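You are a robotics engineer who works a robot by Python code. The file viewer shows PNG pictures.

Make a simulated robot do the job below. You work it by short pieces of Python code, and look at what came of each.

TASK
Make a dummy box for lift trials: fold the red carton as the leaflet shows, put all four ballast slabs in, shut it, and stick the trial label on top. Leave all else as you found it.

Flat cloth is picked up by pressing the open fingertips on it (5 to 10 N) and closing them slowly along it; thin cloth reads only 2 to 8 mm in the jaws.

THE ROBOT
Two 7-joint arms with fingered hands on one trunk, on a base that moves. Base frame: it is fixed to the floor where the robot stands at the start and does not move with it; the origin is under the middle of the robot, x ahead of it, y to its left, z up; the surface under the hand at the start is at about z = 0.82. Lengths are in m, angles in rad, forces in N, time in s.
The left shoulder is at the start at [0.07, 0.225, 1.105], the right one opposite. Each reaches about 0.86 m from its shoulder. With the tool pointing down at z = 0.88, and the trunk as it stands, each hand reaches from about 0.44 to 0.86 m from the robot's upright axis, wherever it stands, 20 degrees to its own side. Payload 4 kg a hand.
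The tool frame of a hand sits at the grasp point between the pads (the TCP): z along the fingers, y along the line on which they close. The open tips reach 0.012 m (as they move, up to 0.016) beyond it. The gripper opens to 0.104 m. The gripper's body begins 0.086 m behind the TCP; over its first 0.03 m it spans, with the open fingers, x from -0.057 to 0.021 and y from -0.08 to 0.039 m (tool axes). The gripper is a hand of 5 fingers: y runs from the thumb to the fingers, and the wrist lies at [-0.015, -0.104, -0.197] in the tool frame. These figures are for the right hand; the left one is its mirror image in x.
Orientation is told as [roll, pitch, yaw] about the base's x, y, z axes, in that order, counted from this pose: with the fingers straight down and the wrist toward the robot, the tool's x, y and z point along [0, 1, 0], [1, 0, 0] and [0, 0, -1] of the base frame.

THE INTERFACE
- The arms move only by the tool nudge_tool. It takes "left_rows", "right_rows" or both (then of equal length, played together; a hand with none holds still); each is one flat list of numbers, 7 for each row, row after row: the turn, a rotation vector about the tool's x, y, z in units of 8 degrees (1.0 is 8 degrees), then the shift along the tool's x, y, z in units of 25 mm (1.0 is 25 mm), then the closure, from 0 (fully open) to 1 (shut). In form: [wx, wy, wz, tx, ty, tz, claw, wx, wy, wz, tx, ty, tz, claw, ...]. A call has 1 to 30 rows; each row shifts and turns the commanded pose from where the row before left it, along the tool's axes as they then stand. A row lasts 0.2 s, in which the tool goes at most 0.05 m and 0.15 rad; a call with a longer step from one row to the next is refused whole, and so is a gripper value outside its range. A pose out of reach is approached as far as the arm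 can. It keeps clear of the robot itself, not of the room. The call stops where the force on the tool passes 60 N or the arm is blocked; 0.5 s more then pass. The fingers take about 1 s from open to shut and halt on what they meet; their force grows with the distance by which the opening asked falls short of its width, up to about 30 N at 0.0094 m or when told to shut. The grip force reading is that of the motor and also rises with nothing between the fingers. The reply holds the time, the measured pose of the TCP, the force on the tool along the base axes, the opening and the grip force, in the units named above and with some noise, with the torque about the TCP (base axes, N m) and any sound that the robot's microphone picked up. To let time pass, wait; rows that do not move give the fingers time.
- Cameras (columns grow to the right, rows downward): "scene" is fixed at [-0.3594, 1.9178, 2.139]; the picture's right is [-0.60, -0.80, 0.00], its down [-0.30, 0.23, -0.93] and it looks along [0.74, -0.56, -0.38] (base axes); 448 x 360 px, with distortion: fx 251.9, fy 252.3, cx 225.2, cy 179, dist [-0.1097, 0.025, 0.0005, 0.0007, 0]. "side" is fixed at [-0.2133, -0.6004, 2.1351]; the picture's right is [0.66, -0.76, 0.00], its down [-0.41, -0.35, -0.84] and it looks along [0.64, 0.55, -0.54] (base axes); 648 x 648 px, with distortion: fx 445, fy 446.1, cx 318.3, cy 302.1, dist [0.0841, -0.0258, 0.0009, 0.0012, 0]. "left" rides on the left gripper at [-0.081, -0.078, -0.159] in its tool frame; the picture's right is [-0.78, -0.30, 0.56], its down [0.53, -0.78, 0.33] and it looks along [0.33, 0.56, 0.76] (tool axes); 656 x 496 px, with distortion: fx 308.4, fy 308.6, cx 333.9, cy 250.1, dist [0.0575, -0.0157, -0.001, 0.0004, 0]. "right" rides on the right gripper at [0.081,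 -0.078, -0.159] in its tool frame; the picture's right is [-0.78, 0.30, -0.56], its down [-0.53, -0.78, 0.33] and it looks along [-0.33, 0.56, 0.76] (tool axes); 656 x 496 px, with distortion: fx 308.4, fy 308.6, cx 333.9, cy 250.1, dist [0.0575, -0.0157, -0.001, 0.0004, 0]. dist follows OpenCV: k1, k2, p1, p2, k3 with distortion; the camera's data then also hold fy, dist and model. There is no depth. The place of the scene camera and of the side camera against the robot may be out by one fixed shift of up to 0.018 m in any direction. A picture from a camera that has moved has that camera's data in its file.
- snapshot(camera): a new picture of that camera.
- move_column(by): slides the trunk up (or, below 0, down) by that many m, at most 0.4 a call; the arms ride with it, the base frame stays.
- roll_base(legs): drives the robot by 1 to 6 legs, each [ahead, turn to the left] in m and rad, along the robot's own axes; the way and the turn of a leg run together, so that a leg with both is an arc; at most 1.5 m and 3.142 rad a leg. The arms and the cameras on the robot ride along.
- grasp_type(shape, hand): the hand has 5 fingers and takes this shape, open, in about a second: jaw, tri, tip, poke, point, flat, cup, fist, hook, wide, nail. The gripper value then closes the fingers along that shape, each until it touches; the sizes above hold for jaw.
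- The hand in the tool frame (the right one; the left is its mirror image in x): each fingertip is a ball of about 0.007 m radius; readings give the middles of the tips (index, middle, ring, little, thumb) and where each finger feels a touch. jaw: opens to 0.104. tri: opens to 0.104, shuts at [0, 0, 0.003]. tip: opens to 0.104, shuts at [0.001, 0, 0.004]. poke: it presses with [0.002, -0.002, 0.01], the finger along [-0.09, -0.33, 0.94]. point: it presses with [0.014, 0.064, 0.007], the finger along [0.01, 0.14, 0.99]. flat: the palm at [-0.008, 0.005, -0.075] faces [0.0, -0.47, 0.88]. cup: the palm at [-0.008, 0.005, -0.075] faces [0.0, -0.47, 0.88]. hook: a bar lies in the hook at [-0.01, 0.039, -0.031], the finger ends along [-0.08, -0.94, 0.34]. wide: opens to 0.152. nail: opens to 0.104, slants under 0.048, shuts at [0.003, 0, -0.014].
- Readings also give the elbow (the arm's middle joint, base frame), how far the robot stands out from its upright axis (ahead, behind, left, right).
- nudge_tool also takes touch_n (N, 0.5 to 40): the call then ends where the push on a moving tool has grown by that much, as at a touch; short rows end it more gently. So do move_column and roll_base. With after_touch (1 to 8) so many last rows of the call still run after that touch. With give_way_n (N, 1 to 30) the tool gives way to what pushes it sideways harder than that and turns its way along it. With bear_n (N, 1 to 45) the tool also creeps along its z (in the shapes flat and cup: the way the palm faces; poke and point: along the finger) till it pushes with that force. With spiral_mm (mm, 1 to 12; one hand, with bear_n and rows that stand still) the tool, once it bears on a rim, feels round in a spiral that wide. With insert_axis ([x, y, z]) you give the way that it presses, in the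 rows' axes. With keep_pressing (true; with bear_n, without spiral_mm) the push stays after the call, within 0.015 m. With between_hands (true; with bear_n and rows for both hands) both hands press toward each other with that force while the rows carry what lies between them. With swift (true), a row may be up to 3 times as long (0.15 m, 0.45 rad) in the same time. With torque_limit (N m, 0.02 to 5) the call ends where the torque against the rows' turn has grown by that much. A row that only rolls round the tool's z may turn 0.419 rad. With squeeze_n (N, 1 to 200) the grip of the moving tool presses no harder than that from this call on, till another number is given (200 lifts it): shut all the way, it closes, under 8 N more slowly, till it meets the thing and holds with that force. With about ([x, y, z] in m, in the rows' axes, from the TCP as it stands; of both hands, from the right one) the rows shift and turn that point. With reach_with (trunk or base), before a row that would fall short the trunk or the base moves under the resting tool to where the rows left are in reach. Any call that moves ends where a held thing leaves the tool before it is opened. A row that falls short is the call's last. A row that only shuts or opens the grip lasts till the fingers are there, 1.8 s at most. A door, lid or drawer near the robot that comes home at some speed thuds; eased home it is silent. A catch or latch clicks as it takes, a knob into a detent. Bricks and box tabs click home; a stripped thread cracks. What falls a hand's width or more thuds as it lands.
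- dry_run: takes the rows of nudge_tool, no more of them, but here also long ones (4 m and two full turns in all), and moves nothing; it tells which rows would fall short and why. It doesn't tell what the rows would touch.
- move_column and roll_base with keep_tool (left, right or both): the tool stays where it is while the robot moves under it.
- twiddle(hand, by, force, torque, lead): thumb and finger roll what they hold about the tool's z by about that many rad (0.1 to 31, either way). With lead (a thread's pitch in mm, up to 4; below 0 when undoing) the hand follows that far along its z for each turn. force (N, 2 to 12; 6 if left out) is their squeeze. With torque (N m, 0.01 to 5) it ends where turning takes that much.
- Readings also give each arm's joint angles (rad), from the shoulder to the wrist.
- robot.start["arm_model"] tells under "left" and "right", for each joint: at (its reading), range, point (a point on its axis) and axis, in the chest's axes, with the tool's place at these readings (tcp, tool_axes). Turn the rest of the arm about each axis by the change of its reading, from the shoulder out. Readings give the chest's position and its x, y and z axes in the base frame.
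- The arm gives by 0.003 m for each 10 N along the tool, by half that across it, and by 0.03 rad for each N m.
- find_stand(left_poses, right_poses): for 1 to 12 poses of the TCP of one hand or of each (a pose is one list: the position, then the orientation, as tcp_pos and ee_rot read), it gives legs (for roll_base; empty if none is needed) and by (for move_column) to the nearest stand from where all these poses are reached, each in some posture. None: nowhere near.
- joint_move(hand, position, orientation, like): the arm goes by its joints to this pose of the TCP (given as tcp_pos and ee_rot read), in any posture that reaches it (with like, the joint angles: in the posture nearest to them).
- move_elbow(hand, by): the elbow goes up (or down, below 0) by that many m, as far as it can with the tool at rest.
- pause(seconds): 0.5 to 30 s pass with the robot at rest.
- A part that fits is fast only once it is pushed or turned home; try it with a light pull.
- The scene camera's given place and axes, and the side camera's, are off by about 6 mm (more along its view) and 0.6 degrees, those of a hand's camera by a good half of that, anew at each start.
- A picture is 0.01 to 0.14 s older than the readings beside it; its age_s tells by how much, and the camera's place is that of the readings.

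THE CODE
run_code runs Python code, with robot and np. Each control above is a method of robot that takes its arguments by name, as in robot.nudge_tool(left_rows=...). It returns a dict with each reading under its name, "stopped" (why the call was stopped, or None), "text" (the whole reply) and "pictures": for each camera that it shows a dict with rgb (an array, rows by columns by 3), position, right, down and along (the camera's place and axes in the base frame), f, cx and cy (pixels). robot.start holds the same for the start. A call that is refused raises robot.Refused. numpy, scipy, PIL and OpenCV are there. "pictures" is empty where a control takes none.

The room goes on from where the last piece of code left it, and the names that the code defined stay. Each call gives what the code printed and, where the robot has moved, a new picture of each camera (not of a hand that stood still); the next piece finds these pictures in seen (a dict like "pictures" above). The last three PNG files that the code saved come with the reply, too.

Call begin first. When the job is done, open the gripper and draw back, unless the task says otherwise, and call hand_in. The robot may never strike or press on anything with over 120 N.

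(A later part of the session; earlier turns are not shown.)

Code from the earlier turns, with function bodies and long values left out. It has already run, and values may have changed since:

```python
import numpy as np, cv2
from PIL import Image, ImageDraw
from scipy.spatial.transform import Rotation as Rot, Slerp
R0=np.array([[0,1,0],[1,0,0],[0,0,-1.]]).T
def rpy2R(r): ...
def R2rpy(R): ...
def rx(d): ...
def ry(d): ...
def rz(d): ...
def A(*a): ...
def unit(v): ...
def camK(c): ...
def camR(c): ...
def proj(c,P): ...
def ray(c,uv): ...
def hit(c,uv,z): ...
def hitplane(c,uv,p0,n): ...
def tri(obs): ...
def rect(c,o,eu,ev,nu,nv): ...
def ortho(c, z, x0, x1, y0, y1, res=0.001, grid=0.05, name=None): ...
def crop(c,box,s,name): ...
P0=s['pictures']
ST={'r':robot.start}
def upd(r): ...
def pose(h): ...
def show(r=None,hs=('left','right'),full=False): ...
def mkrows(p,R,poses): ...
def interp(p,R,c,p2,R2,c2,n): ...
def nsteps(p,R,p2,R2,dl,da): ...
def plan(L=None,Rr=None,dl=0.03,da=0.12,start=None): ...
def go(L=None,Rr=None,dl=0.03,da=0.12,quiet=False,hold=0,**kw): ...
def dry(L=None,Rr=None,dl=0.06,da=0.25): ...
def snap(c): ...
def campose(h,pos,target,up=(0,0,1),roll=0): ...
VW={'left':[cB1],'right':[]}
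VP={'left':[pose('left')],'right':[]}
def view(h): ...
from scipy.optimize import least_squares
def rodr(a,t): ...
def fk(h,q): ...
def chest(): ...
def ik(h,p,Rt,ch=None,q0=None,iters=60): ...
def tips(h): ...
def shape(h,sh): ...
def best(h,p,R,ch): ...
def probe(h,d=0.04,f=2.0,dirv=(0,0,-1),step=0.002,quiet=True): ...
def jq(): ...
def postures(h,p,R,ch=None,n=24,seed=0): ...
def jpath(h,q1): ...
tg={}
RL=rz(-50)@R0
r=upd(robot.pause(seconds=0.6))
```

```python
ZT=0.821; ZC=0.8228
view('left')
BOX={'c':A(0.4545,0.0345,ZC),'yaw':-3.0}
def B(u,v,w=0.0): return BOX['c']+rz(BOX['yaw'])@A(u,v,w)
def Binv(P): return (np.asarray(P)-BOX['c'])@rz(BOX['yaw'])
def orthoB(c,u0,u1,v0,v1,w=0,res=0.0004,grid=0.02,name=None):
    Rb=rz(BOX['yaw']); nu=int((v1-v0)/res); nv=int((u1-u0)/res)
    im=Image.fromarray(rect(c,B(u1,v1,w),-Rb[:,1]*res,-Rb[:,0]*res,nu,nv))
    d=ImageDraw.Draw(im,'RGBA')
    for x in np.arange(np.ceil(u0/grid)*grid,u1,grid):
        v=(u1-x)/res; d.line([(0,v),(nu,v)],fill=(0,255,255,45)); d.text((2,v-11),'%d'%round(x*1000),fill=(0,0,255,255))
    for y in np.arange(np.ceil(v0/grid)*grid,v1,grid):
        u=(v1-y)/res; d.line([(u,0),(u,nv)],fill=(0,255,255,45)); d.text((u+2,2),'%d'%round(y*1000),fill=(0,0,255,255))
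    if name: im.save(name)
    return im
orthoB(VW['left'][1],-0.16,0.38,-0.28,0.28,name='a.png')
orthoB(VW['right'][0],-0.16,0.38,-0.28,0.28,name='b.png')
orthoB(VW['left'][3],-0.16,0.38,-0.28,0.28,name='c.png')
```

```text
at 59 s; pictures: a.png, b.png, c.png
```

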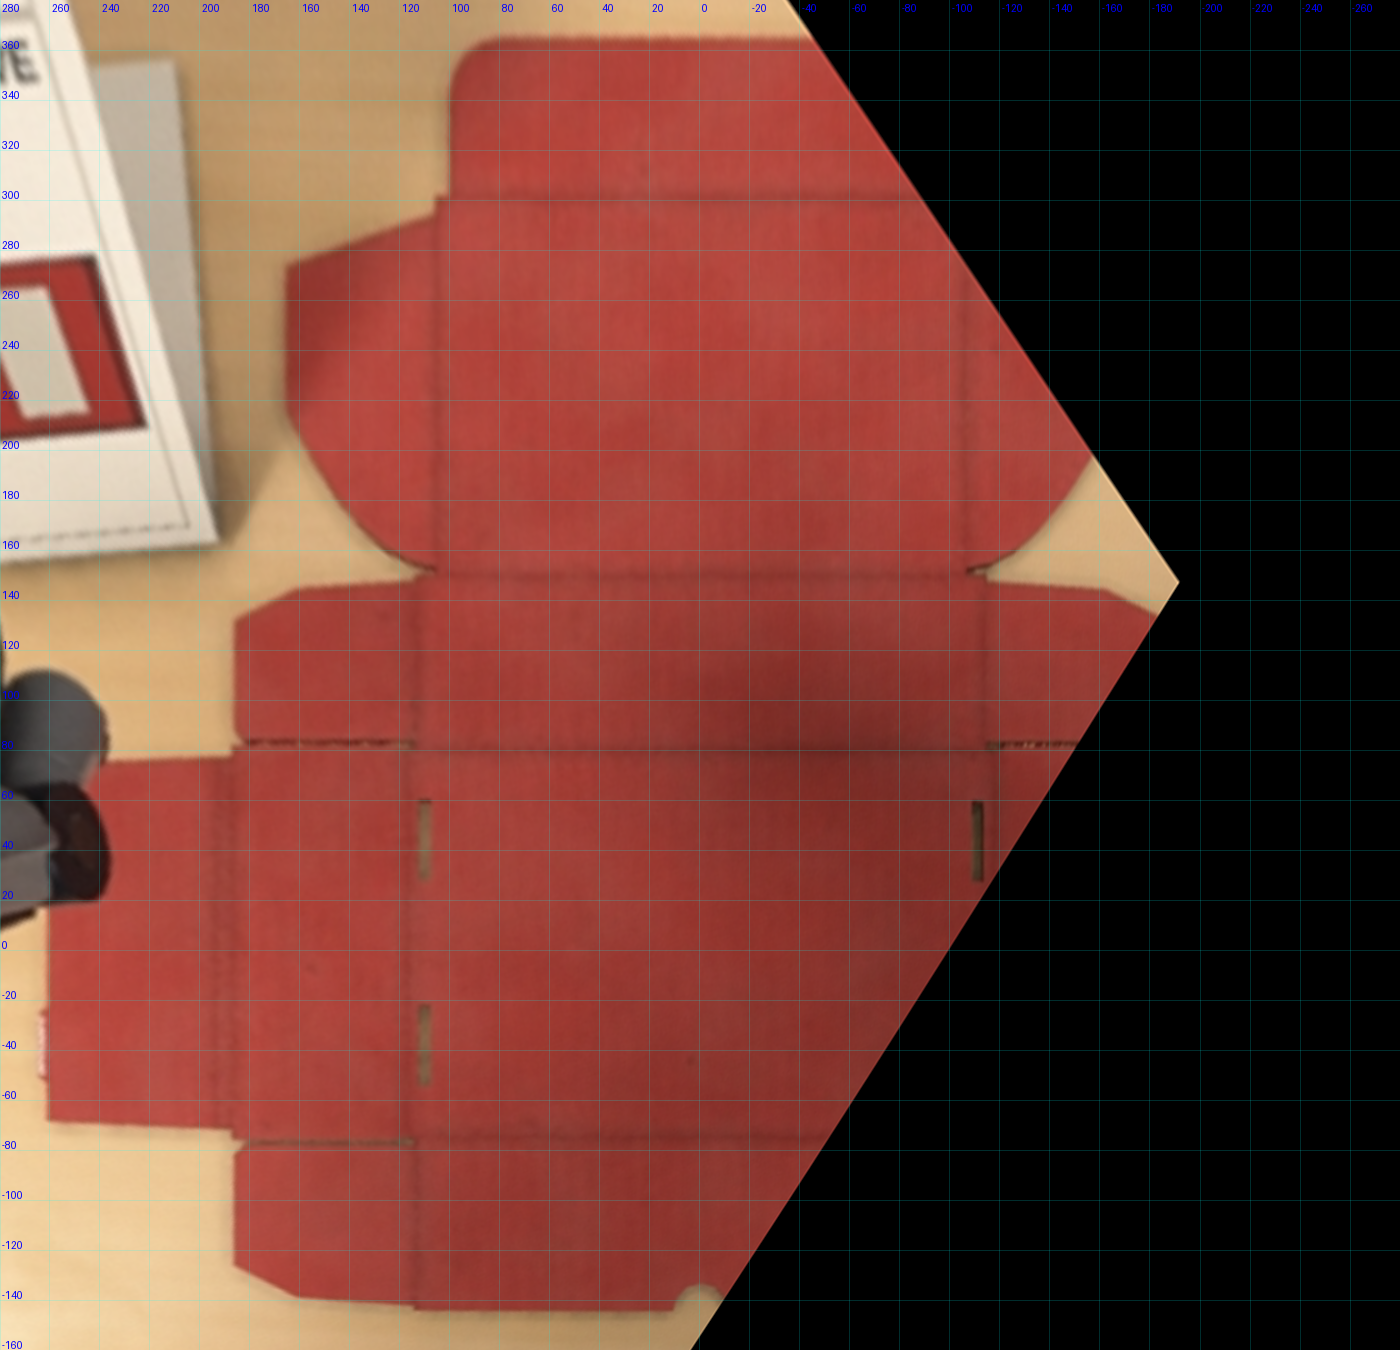

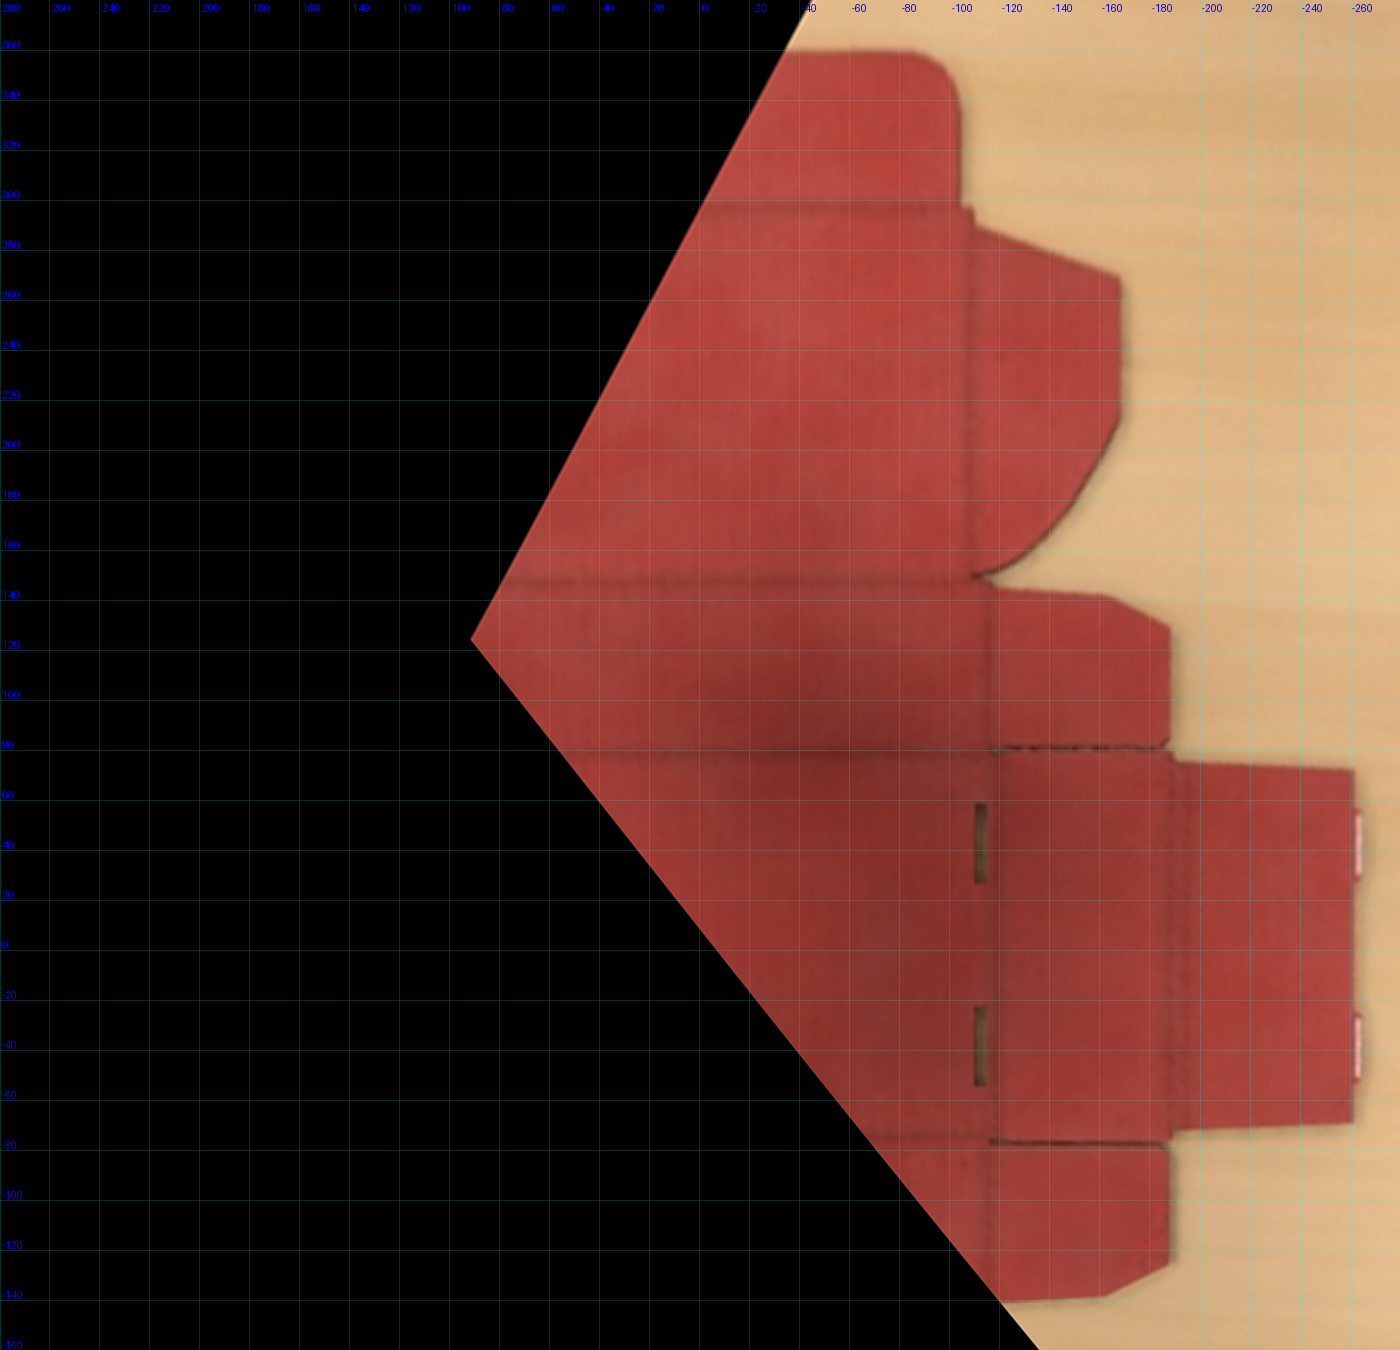

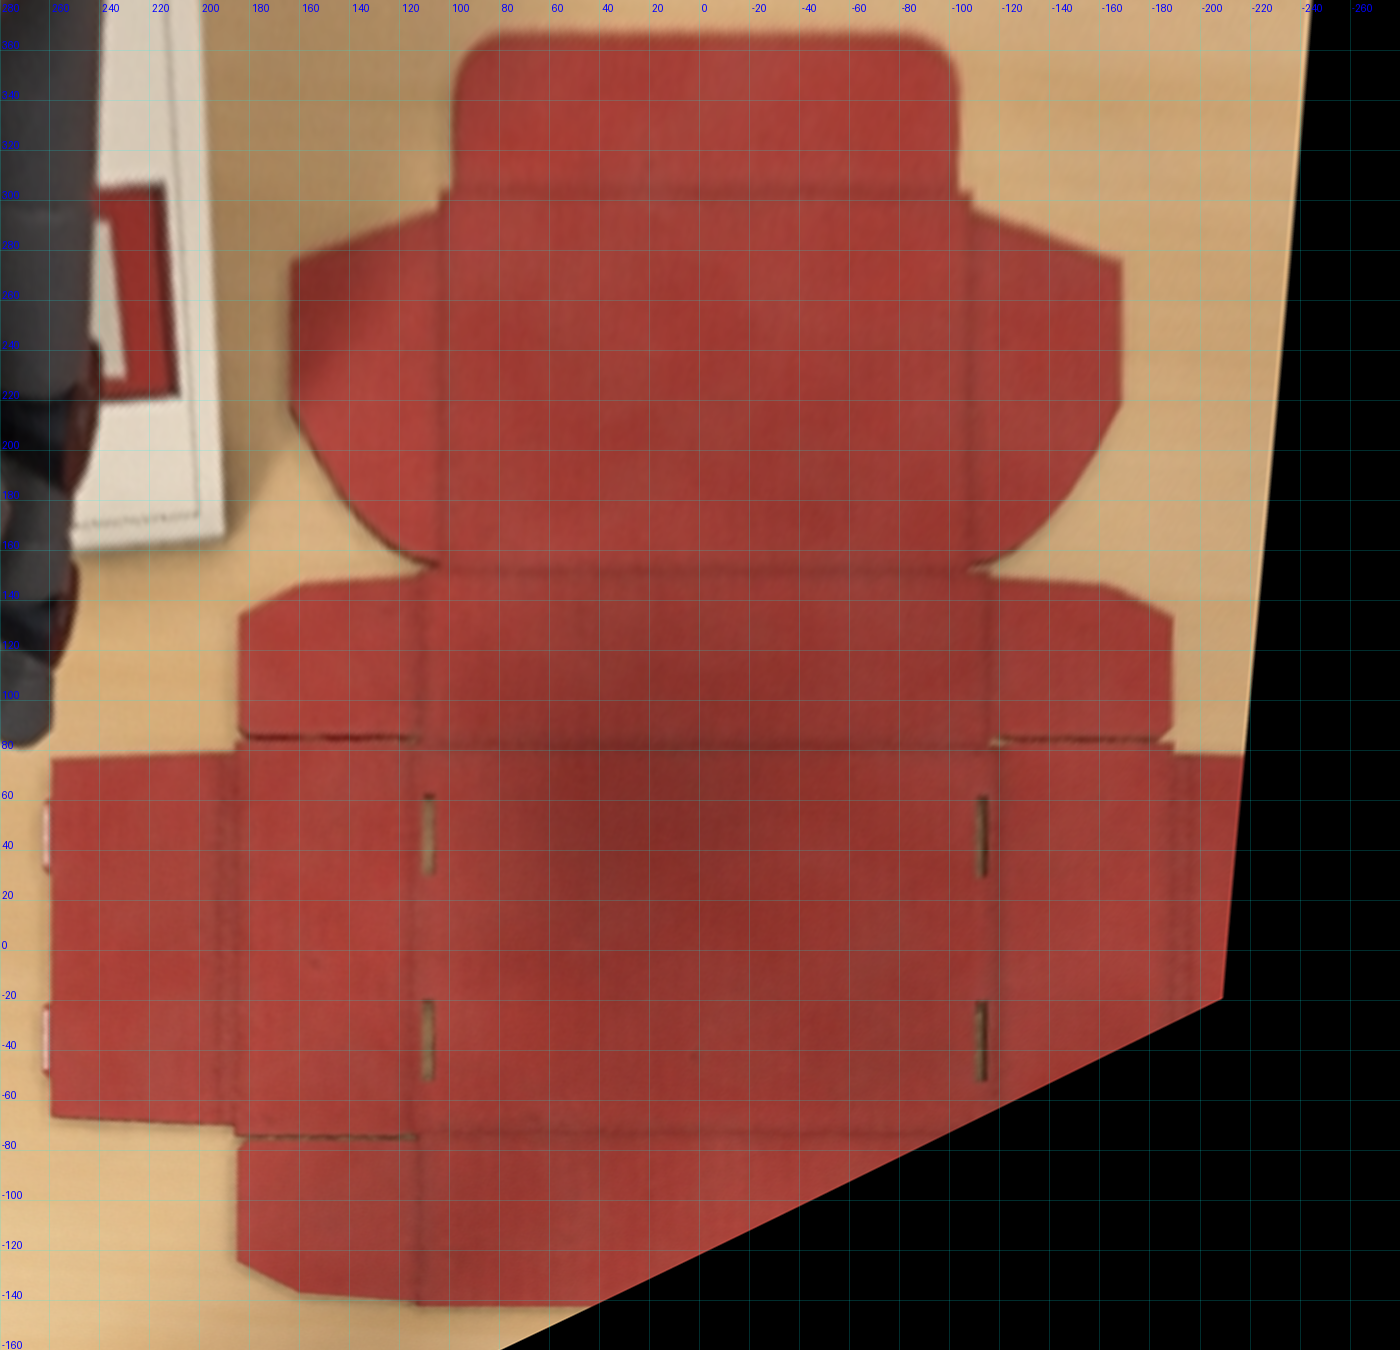

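```python
BOX['c']=B(0.0025,-0.001,0)
lib4=r'''
U0=77.3;V0=117.5;HW=69.0;VE=114.3;LID=150.5;VL=107.0;HS=70.0;TS=6.5
def Th(p,ax,deg):
    T=np.eye(4); R=Rot.from_rotvec(np.asarray(ax,float)*np.radians(deg)).as_matrix(); T[:3,:3]=R; T[:3,3]=np.asarray(p,float)-R@np.asarray(p,float); return T
ANG=dict(F=0,K=0,lid=0,tuck=0,dL=0,dR=0,eFL=0,eFR=0,eKL=0,eKR=0,sL=0,sR=0,tL=0,tR=0,iL=0,iR=0)
def frames(a):
    T={'base':np.eye(4)}
    T['F']=Th((-U0,0,0),(0,1,0),a['F']); T['K']=Th((U0,0,0),(0,-1,0),a['K'])
    T['lid']=T['K']@Th((U0+HW,0,0),(0,-1,0),a['lid']); T['tuck']=T['lid']@Th((U0+HW+LID,0,0),(0,-1,0),a['tuck'])
    for S,g in (('L',1),('R',-1)):
        T['eF'+S]=T['F']@Th((0,g*VE,0),(g,0,0),a['eF'+S]); T['eK'+S]=T['K']@Th((0,g*VE,0),(g,0,0),a['eK'+S])
        T['d'+S]=T['lid']@Th((0,g*VL,0),(g,0,0),a['d'+S])
        T['s'+S]=Th((0,g*V0,0),(g,0,0),a['s'+S]); T['t'+S]=T['s'+S]@Th((0,g*(V0+HS),0),(g,0,0),a['t'+S]); T['i'+S]=T['t'+S]@Th((0,g*(V0+HS+TS),0),(g,0,0),a['i'+S])
    return T
POLY={'base':[(-U0,-V0),(U0,-V0),(U0,V0),(-U0,V0)],
 'F':[(-U0,-VE),(-U0,VE),(-146,VE),(-146,10),(-139,7),(-136,0),(-139,-7),(-146,-10),(-146,-VE)],
 'K':[(U0,-VE),(146.3,-VE),(146.3,VE),(U0,VE)],
 'lid':[(146.3,-VL),(296.8,-VL),(296.8,VL),(146.3,VL)],
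 'tuck':[(296.8,-101.5),(338,-101.5),(353.5,-95),(360,-80),(360,80),(353.5,95),(338,101.5),(296.8,101.5)]}
for S,g in (('L',1),('R',-1)):
    e=[(79.8,VE),(79.8,182.5),(84,186.5),(128.3,186.5),(140.8,162),(144,VE)]
    POLY['eF'+S]=[(-u,g*v) for u,v in e]; POLY['eK'+S]=[(u,g*v) for u,v in e]
    POLY['d'+S]=[(u,g*v) for u,v in [(149,VL),(151.5,117),(158,128),(175,146),(193,158),(211,166.5),(269,166.5),(290,VL)]]
    POLY['s'+S]=[(u,g*v) for u,v in [(-78.3,V0),(-78.3,187.5),(78.3,187.5),(78.3,V0)]]
    POLY['t'+S]=[(u,g*v) for u,v in [(-74,187.5),(-74,194),(74,194),(74,187.5)]]
    POLY['i'+S]=[(u,g*v) for u,v in [(-74,194),(-71,260.7),(-55,260.7),(-54,264),(-28,264),(-27,260.7),(27,260.7),(28,264),(54,264),(55,260.7),(71,260.7),(74,194)]]
SLOTS=[[(a*25,g*109),(a*57,g*109),(a*57,g*114),(a*25,g*114)] for a in (1,-1) for g in (1,-1)]
def Bm(P,box=None):
    box=box or BOX
    return box['c']+(np.asarray(P,float)/1000)@rz(box['yaw']).T
def PP(name,u,v,w=0,a=None,box=None):
    T=frames({**ANG,**(a or {})})[name]; return Bm((T@A(u,v,w,1))[:3],box)
def polys(a=None,box=None):
    T=frames({**ANG,**(a or {})}); o={}
    for k,pl in POLY.items():
        P=np.c_[np.array(pl,float),np.zeros(len(pl)),np.ones(len(pl))]; o[k]=Bm((P@T[k].T)[:,:3],box)
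    for i,sl in enumerate(SLOTS): o['slot%d'%i]=Bm(np.c_[np.array(sl,float),np.zeros(4)],box)
    return o
def overlay(c,name,a=None,box=None,s=2,bx=None,only=None,pts=None):
    H,W=c['rgb'].shape[:2]; bx=bx or (0,0,W,H)
    im=Image.fromarray(c['rgb']).crop(bx); im=im.resize((int(im.width*s),int(im.height*s)),Image.LANCZOS); d=ImageDraw.Draw(im,'RGBA')
    f=lambda uv:(uv+0.5-A(bx[0],bx[1]))*s
    for k,P in polys(a,box).items():
        if only is not None and k not in only: continue
        for i in range(len(P)):
            Q=P[i]+np.linspace(0,1,8)[:,None]*(P[(i+1)%len(P)]-P[i]); uv=proj(c,Q); uv=uv[uv[:,0]>-5e3]
            if len(uv)>1: d.line([tuple(x) for x in f(uv)],fill=(0,255,255,170),width=1)
    if pts is not None:
        for x in f(proj(c,pts)): d.ellipse([x[0]-3,x[1]-3,x[0]+3,x[1]+3],outline=(255,255,0,255))
    if name: im.save(name)
    return im
def RB(yaw=0,pitch=0,roll=0): return rz(BOX['yaw']+yaw)@ry(pitch)@rx(roll)@R0
def Bi(P): return np.round(Binv(P)*1000,1)
'''
open('lib4.py','w').write(lib4); exec(lib4)
overlay(VW['right'][-1],'a.png'); overlay(VW['left'][-1],'b.png')
c=VW['right'][-1]; p,R=VP['right'][-1]
for nm,uv in (('thumb tip',(330,336)),('thumb joint',(322,378)),('thumb nail',(315.5,335)),('index tip',(351.5,268)),('index joint',(366,248)),('index nail',(341,272))):
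    X=hitplane(c,[uv],p+R@A(0.002,0,0),R[:,0])[0]; print(nm,R.T@(X-p))
```

```text
thumb tip [ 0.002  -0.0225 -0.0114]
thumb joint [ 0.002  -0.0455 -0.0168]
thumb nail [ 0.002  -0.0195  0.0061]
index tip [ 0.002   0.0244 -0.0108]
index joint [ 0.002   0.0366 -0.0209]
index nail [0.002  0.0254 0.0014]
at 59 s; pictures: a.png, b.png
```

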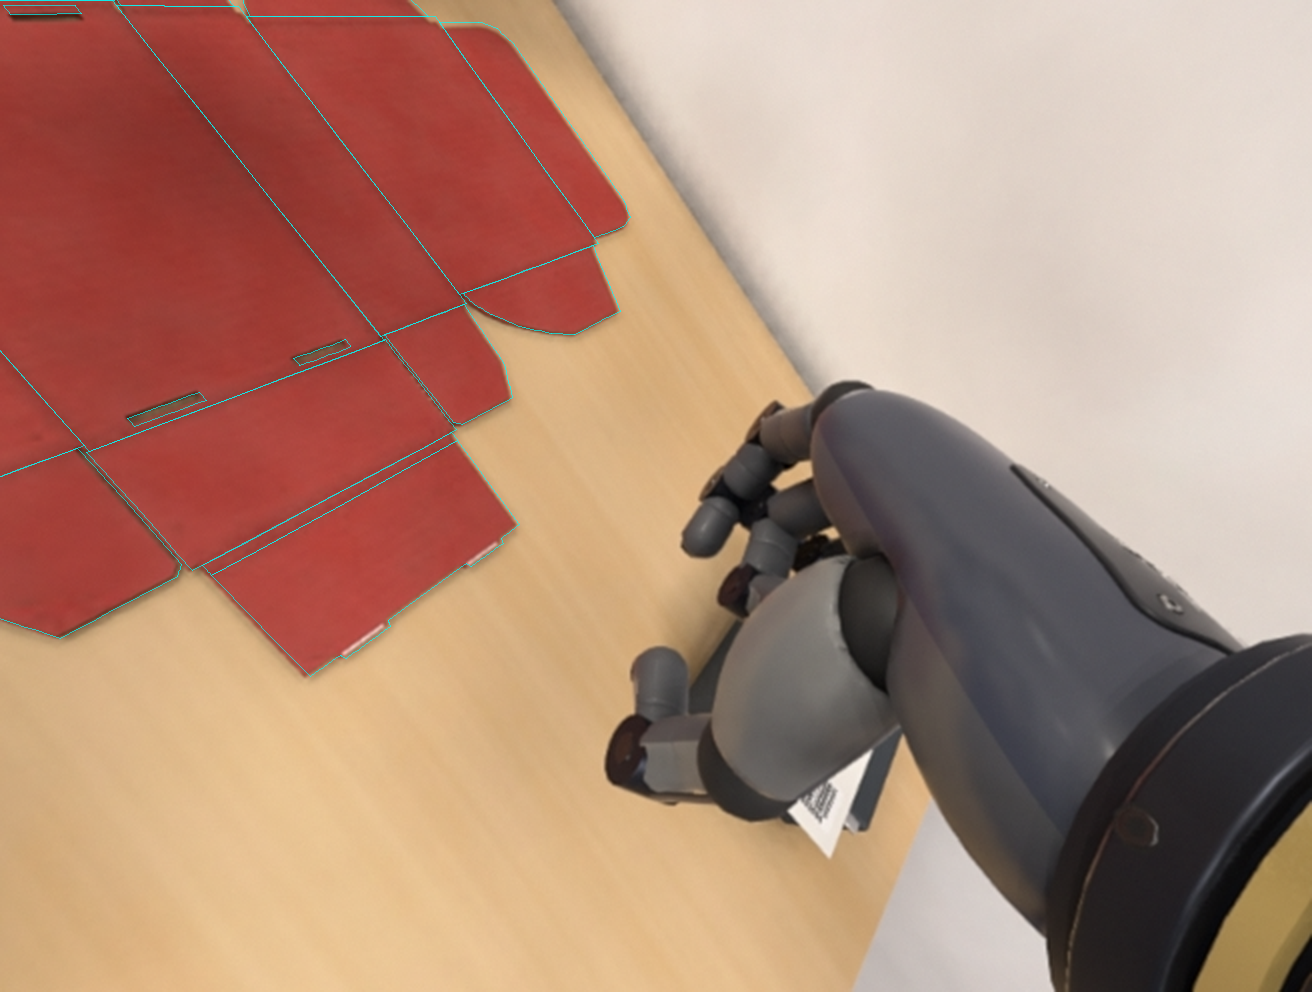

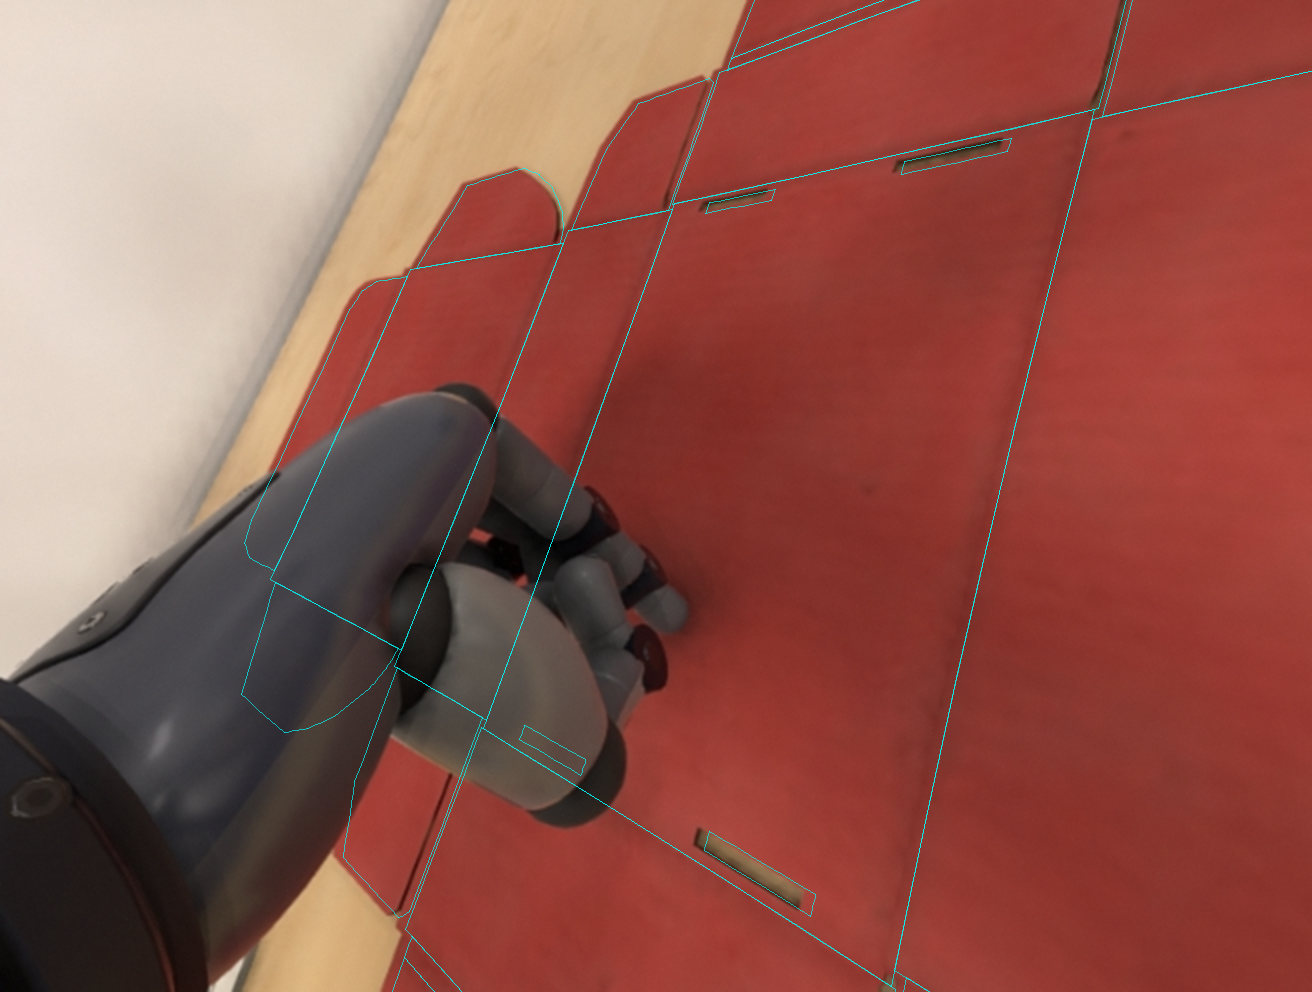

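```python
lib5=r'''
from scipy.ndimage import map_coordinates, gaussian_filter
from matplotlib.path import Path as MPath
'''
try:
    exec(lib5); print('mpl ok')
except Exception as e: print(e)
from scipy.ndimage import map_coordinates, gaussian_filter
def redness(c):
    if '_red' not in c:
        f=c['rgb'].astype(float)+4; c['_red']=gaussian_filter(f[...,1]/f[...,0],0.5)
    return c['_red']
def adj(c,x):
    c=dict(c); Rm=camR(c).T; c['position']=c['position']+Rm@x[:3]; Rm=Rm@Rot.from_rotvec(x[3:6]).as_matrix()
    c['right'],c['down'],c['along']=Rm.T; return c
def samples(step=6):
    S=[]
    for k,pl in POLY.items():
        pl=np.array(pl,float)
        for i in range(len(pl)):
            a,b=pl[i],pl[(i+1)%len(pl)]; L=np.linalg.norm(b-a)
            if L<15: continue
            for t in np.arange(5,L-4,step): S.append((k,*(a+(b-a)*t/L),*((b-a)/L)))
    return S
SM=samples(); SK=np.array([x[0] for x in SM]); SP=np.array([x[1:3] for x in SM]); SD=np.array([x[3:5] for x in SM])
def spts(a=None,box=None,d=0):
    T=frames({**ANG,**(a or {})}); P=np.zeros((len(SM),3)); Q=np.c_[SP+d*SD,np.zeros(len(SM)),np.ones(len(SM))]
    for k in POLY: m=SK==k; P[m]=(Q[m]@T[k].T)[:,:3]
    return Bm(P,box)
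def match(c,a=None,box=None,rng=7):
    uv=proj(c,spts(a,box)); t=proj(c,spts(a,box,1.0))-uv; t/=np.linalg.norm(t,axis=1,keepdims=True)+1e-9; n=np.c_[-t[:,1],t[:,0]]
    H,W=c['rgb'].shape[:2]; ok=(uv[:,0]>rng+3)&(uv[:,0]<W-rng-3)&(uv[:,1]>rng+3)&(uv[:,1]<H-rng-3)
    ss=np.arange(-rng-2,rng+2.01,0.5); X=uv[:,None,:]+ss[None,:,None]*n[:,None,:]
    g=map_coordinates(redness(c),[X[...,1],X[...,0]],order=1)
    lum=map_coordinates(c['rgb'][...,1].astype(float),[X[...,1],X[...,0]],order=1)
    out=[]
    for i in np.where(ok)[0]:
        a0,a1=g[i,:3].mean(),g[i,-3:].mean()
        if min(a0,a1)>0.5 or max(a0,a1)<0.68 or max(lum[i,0],lum[i,-1])<95: continue
        th=(lum[i,:2].mean()+lum[i,-2:].mean())/2; sg=np.sign(lum[i]-th); j=np.where(sg[1:]!=sg[:-1])[0]
        if len(j)!=1: continue
        j=j[0]; s0=ss[j]+0.5*(th-lum[i,j])/(lum[i,j+1]-lum[i,j])
        out.append((i,*(uv[i]+s0*n[i]),*n[i]))
    return np.array(out).reshape(-1,5)
allv=[('left',c) for c in VW['left']+[P0['left']]]+[('right',c) for c in VW['right']+[P0['right']]]+[('side',P0['side']),('side',seen['side'])]
ix={'left':3,'right':9,'side':15}
def unpack(x): return {'c':BOX['c']+A(x[0],x[1],0),'yaw':BOX['yaw']+np.degrees(x[2])},dict(sL=x[21],sR=x[22],F=x[23],K=x[24],lid=x[25])
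x=np.zeros(26); x[15:18]=camR(P0['side'])@A(-0.012,-0.008,-0.008)
for it in range(3):
    bx,a=unpack(x); M=[match(adj(c,x[ix[h]:ix[h]+6]),a,bx) for h,c in allv]
    def res(x):
        bx,a=unpack(x); P=spts(a,bx); o=[]
        for (h,c),m in zip(allv,M):
            if len(m): o.append(((proj(adj(c,x[ix[h]:ix[h]+6]),P[m[:,0].astype(int)])-m[:,1:3])*m[:,3:5]).sum(1)*0.4)
        pr=np.r_[x[3:6]/0.003,x[6:9]/0.006,x[9:12]/0.003,x[12:15]/0.006,x[15:18]/0.015,x[18:21]/0.01,x[21:]/2]
        return np.r_[np.concatenate(o),pr]
    sol=least_squares(res,x,loss='soft_l1',f_scale=0.5,x_scale=np.r_[np.ones(21)*0.003,np.ones(5)]); x=sol.x
    print([len(m) for m in M],np.sqrt(np.mean(sol.fun[:-23]**2))/0.4); print(x)
xcal=x
```

```text
No module named 'matplotlib'
[100, 144, 123, 210, 87, 141, 112, 155, 139, 31, 262, 207] 1.652793143141708
[-0.0028 -0.0035 -0.002   0.0044 -0.0018  0.0009 -0.0013  0.005   0.0022  0.0001  0.0014 -0.0021 -0.0041  0.0012 -0.0021  0.0002  0.0062 -0.0067 -0.0081
 -0.0036 -0.0008 -0.9213 -0.7894 -1.8533 -1.3641  1.2344]
[101, 148, 130, 213, 98, 134, 116, 155, 138, 33, 264, 204] 1.6919396866928742
[-0.0033 -0.0035 -0.0027  0.005  -0.0022  0.0011 -0.0028  0.0051  0.0027 -0.0002  0.0012 -0.0023 -0.0057  0.0009 -0.0018 -0.0015  0.0062 -0.0058 -0.0088
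 -0.0029 -0.0013 -1.3753 -0.6891 -2.7045 -1.7887  1.6001]
[101, 147, 129, 213, 98, 133, 116, 155, 137, 33, 264, 205] 1.6548988103868494
[-0.0032 -0.0035 -0.0032  0.0045 -0.0037  0.0009 -0.0054  0.006   0.0032 -0.      0.0008 -0.0024 -0.0064  0.0007 -0.0017 -0.0017  0.0057 -0.0057 -0.009
 -0.0026 -0.0012 -1.4704 -0.5446 -2.7887 -1.5242  1.222 ]
at 59 s; pictures: none, as the robot has not moved
```

```python
def tipov(h,c,x=None):
    c2=c if x is None else adj(c,x)
    bx=(280,230,400,400); s=6
    im=Image.fromarray(c['rgb']).crop(bx).resize((120*s,170*s),Image.BICUBIC); d=ImageDraw.Draw(im)
    for P in tips(h)[[0,4]]:
        for cc,col in ((c,'yellow'),(c2,'cyan')):
            uv=(proj(cc,P)[0]+0.5-A(*bx[:2]))*s; rr=0.007*308/((P-cc['position'])@cc['along'])*s
            d.ellipse([uv[0]-rr,uv[1]-rr,uv[0]+rr,uv[1]+rr],outline=col)
    return im
def side_by(ims,name):
    W=sum(i.width for i in ims); H=max(i.height for i in ims); o=Image.new('RGB',(W,H)); x=0
    for i in ims: o.paste(i,(x,0)); x+=i.width
    o.save(name)
cl=snap('left'); cr=snap('right')
side_by([tipov('left',cl,xcal[3:9]),tipov('right',cr,xcal[9:15])],'a.png')
for i in range(4):
    c=snap('left'); print(c['position'],c['along'],c['age_s'])
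print(ST['r']['left_fingertips'][0],ST['r']['right_fingertips'])
```

```text
[0.3482 0.0979 0.9929] [ 0.6096 -0.2164 -0.7626] 0.022
[0.3482 0.0979 0.9929] [ 0.6096 -0.2164 -0.7626] 0.022
[0.3482 0.0979 0.9929] [ 0.6096 -0.2164 -0.7626] 0.022
[0.3482 0.0979 0.9929] [ 0.6096 -0.2164 -0.7626] 0.022
[-0.0019, 0.0024, 0.0027] [[0.002, 0.023, -0.013], [-0.0092, -0.0037, -0.0473], [-0.0249, -0.0065, -0.0555], [-0.0362, -0.0074, -0.062], [0.0024, -0.0237, -0.0147]]
at 59 s; pictures: a.png
```

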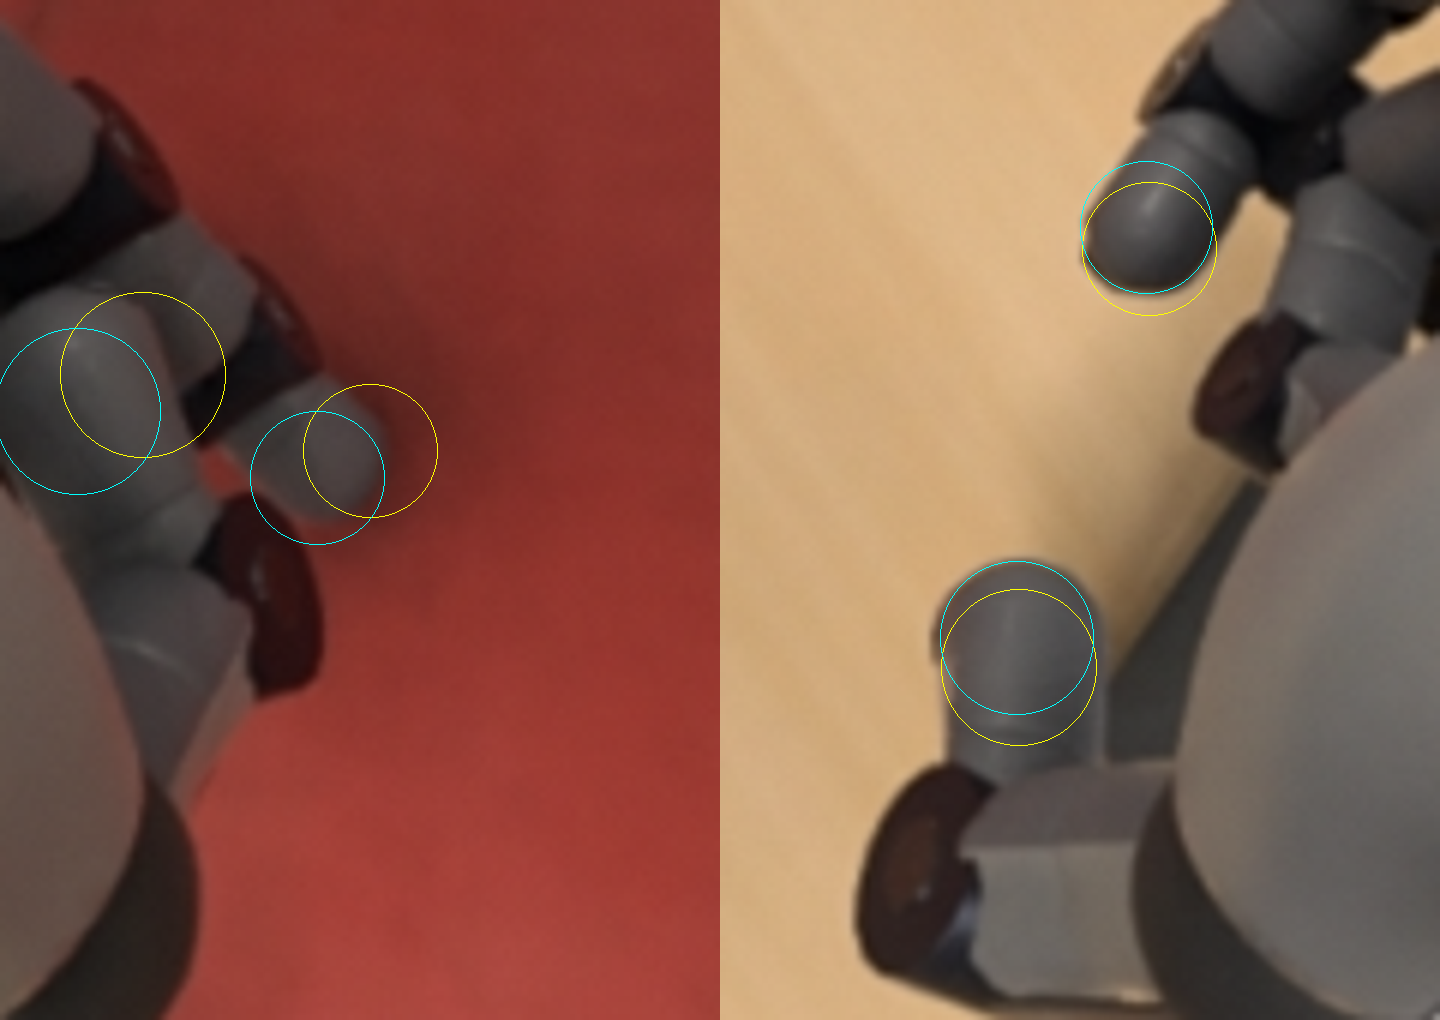

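```python
TL=tips('left'); TR=tips('right')
for it in range(3):
    x[21:]=0
    bx,a=unpack(x); M=[match(adj(c,x[ix[h]:ix[h]+6]),None,bx) for h,c in allv]
    def res(x):
        bx,a=unpack(np.r_[x,np.zeros(5)]); P=spts(None,bx); o=[]
        for (h,c),m in zip(allv,M):
            if len(m): o.append(((proj(adj(c,x[ix[h]:ix[h]+6]),P[m[:,0].astype(int)])-m[:,1:3])*m[:,3:5]).sum(1)*0.2)
        t=np.r_[(proj(adj(cl,x[3:9]),TL[0])-A(333.2,304.8)).ravel(),(proj(adj(cr,x[9:15]),TR[[0,4]])-A((350.7,267.7),(329.3,335.8))).ravel()]*1.0
        pr=np.r_[x[3:6]/0.003,x[6:9]/0.006,x[9:12]/0.003,x[12:15]/0.006,x[15:18]/0.015,x[18:21]/0.01]
        return np.r_[np.concatenate(o),t,pr]
    sol=least_squares(res,x[:21],x_scale=0.003); x[:21]=sol.x
print(np.sqrt(np.mean(sol.fun[:-24]**2))/0.2,sol.fun[-24:-18]); print(x)
CAL={'left':x[3:9].copy(),'right':x[9:15].copy(),'side':x[15:21].copy(),'scene':np.zeros(6)}
BOX.update(unpack(x)[0]); print(BOX)
def snap(c):
    return adj(robot.snapshot(camera=c)['pictures'][c],CAL[c])
overlay(adj(VW['left'][-2],CAL['left']),'a.png'); overlay(snap('left'),'b.png'); overlay(adj(VW['right'][1],CAL['right']),'c.png')
```

```text
1.7897806900379178 [-0.2536  0.6975 -0.0872  0.4423 -0.1944 -0.0106]
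[-0.0044 -0.0029 -0.002   0.0048 -0.001  -0.0008 -0.0017  0.0028  0.0027 -0.0001  0.0008 -0.004  -0.0039  0.0007 -0.0037 -0.0069  0.0089  0.0004 -0.0087
 -0.0008 -0.0048  0.      0.      0.      0.      0.    ]
{'c': array([0.4526, 0.0305, 0.8228]), 'yaw': np.float64(-3.1123673523488224)}
at 59 s; pictures: a.png, b.png, c.png
```

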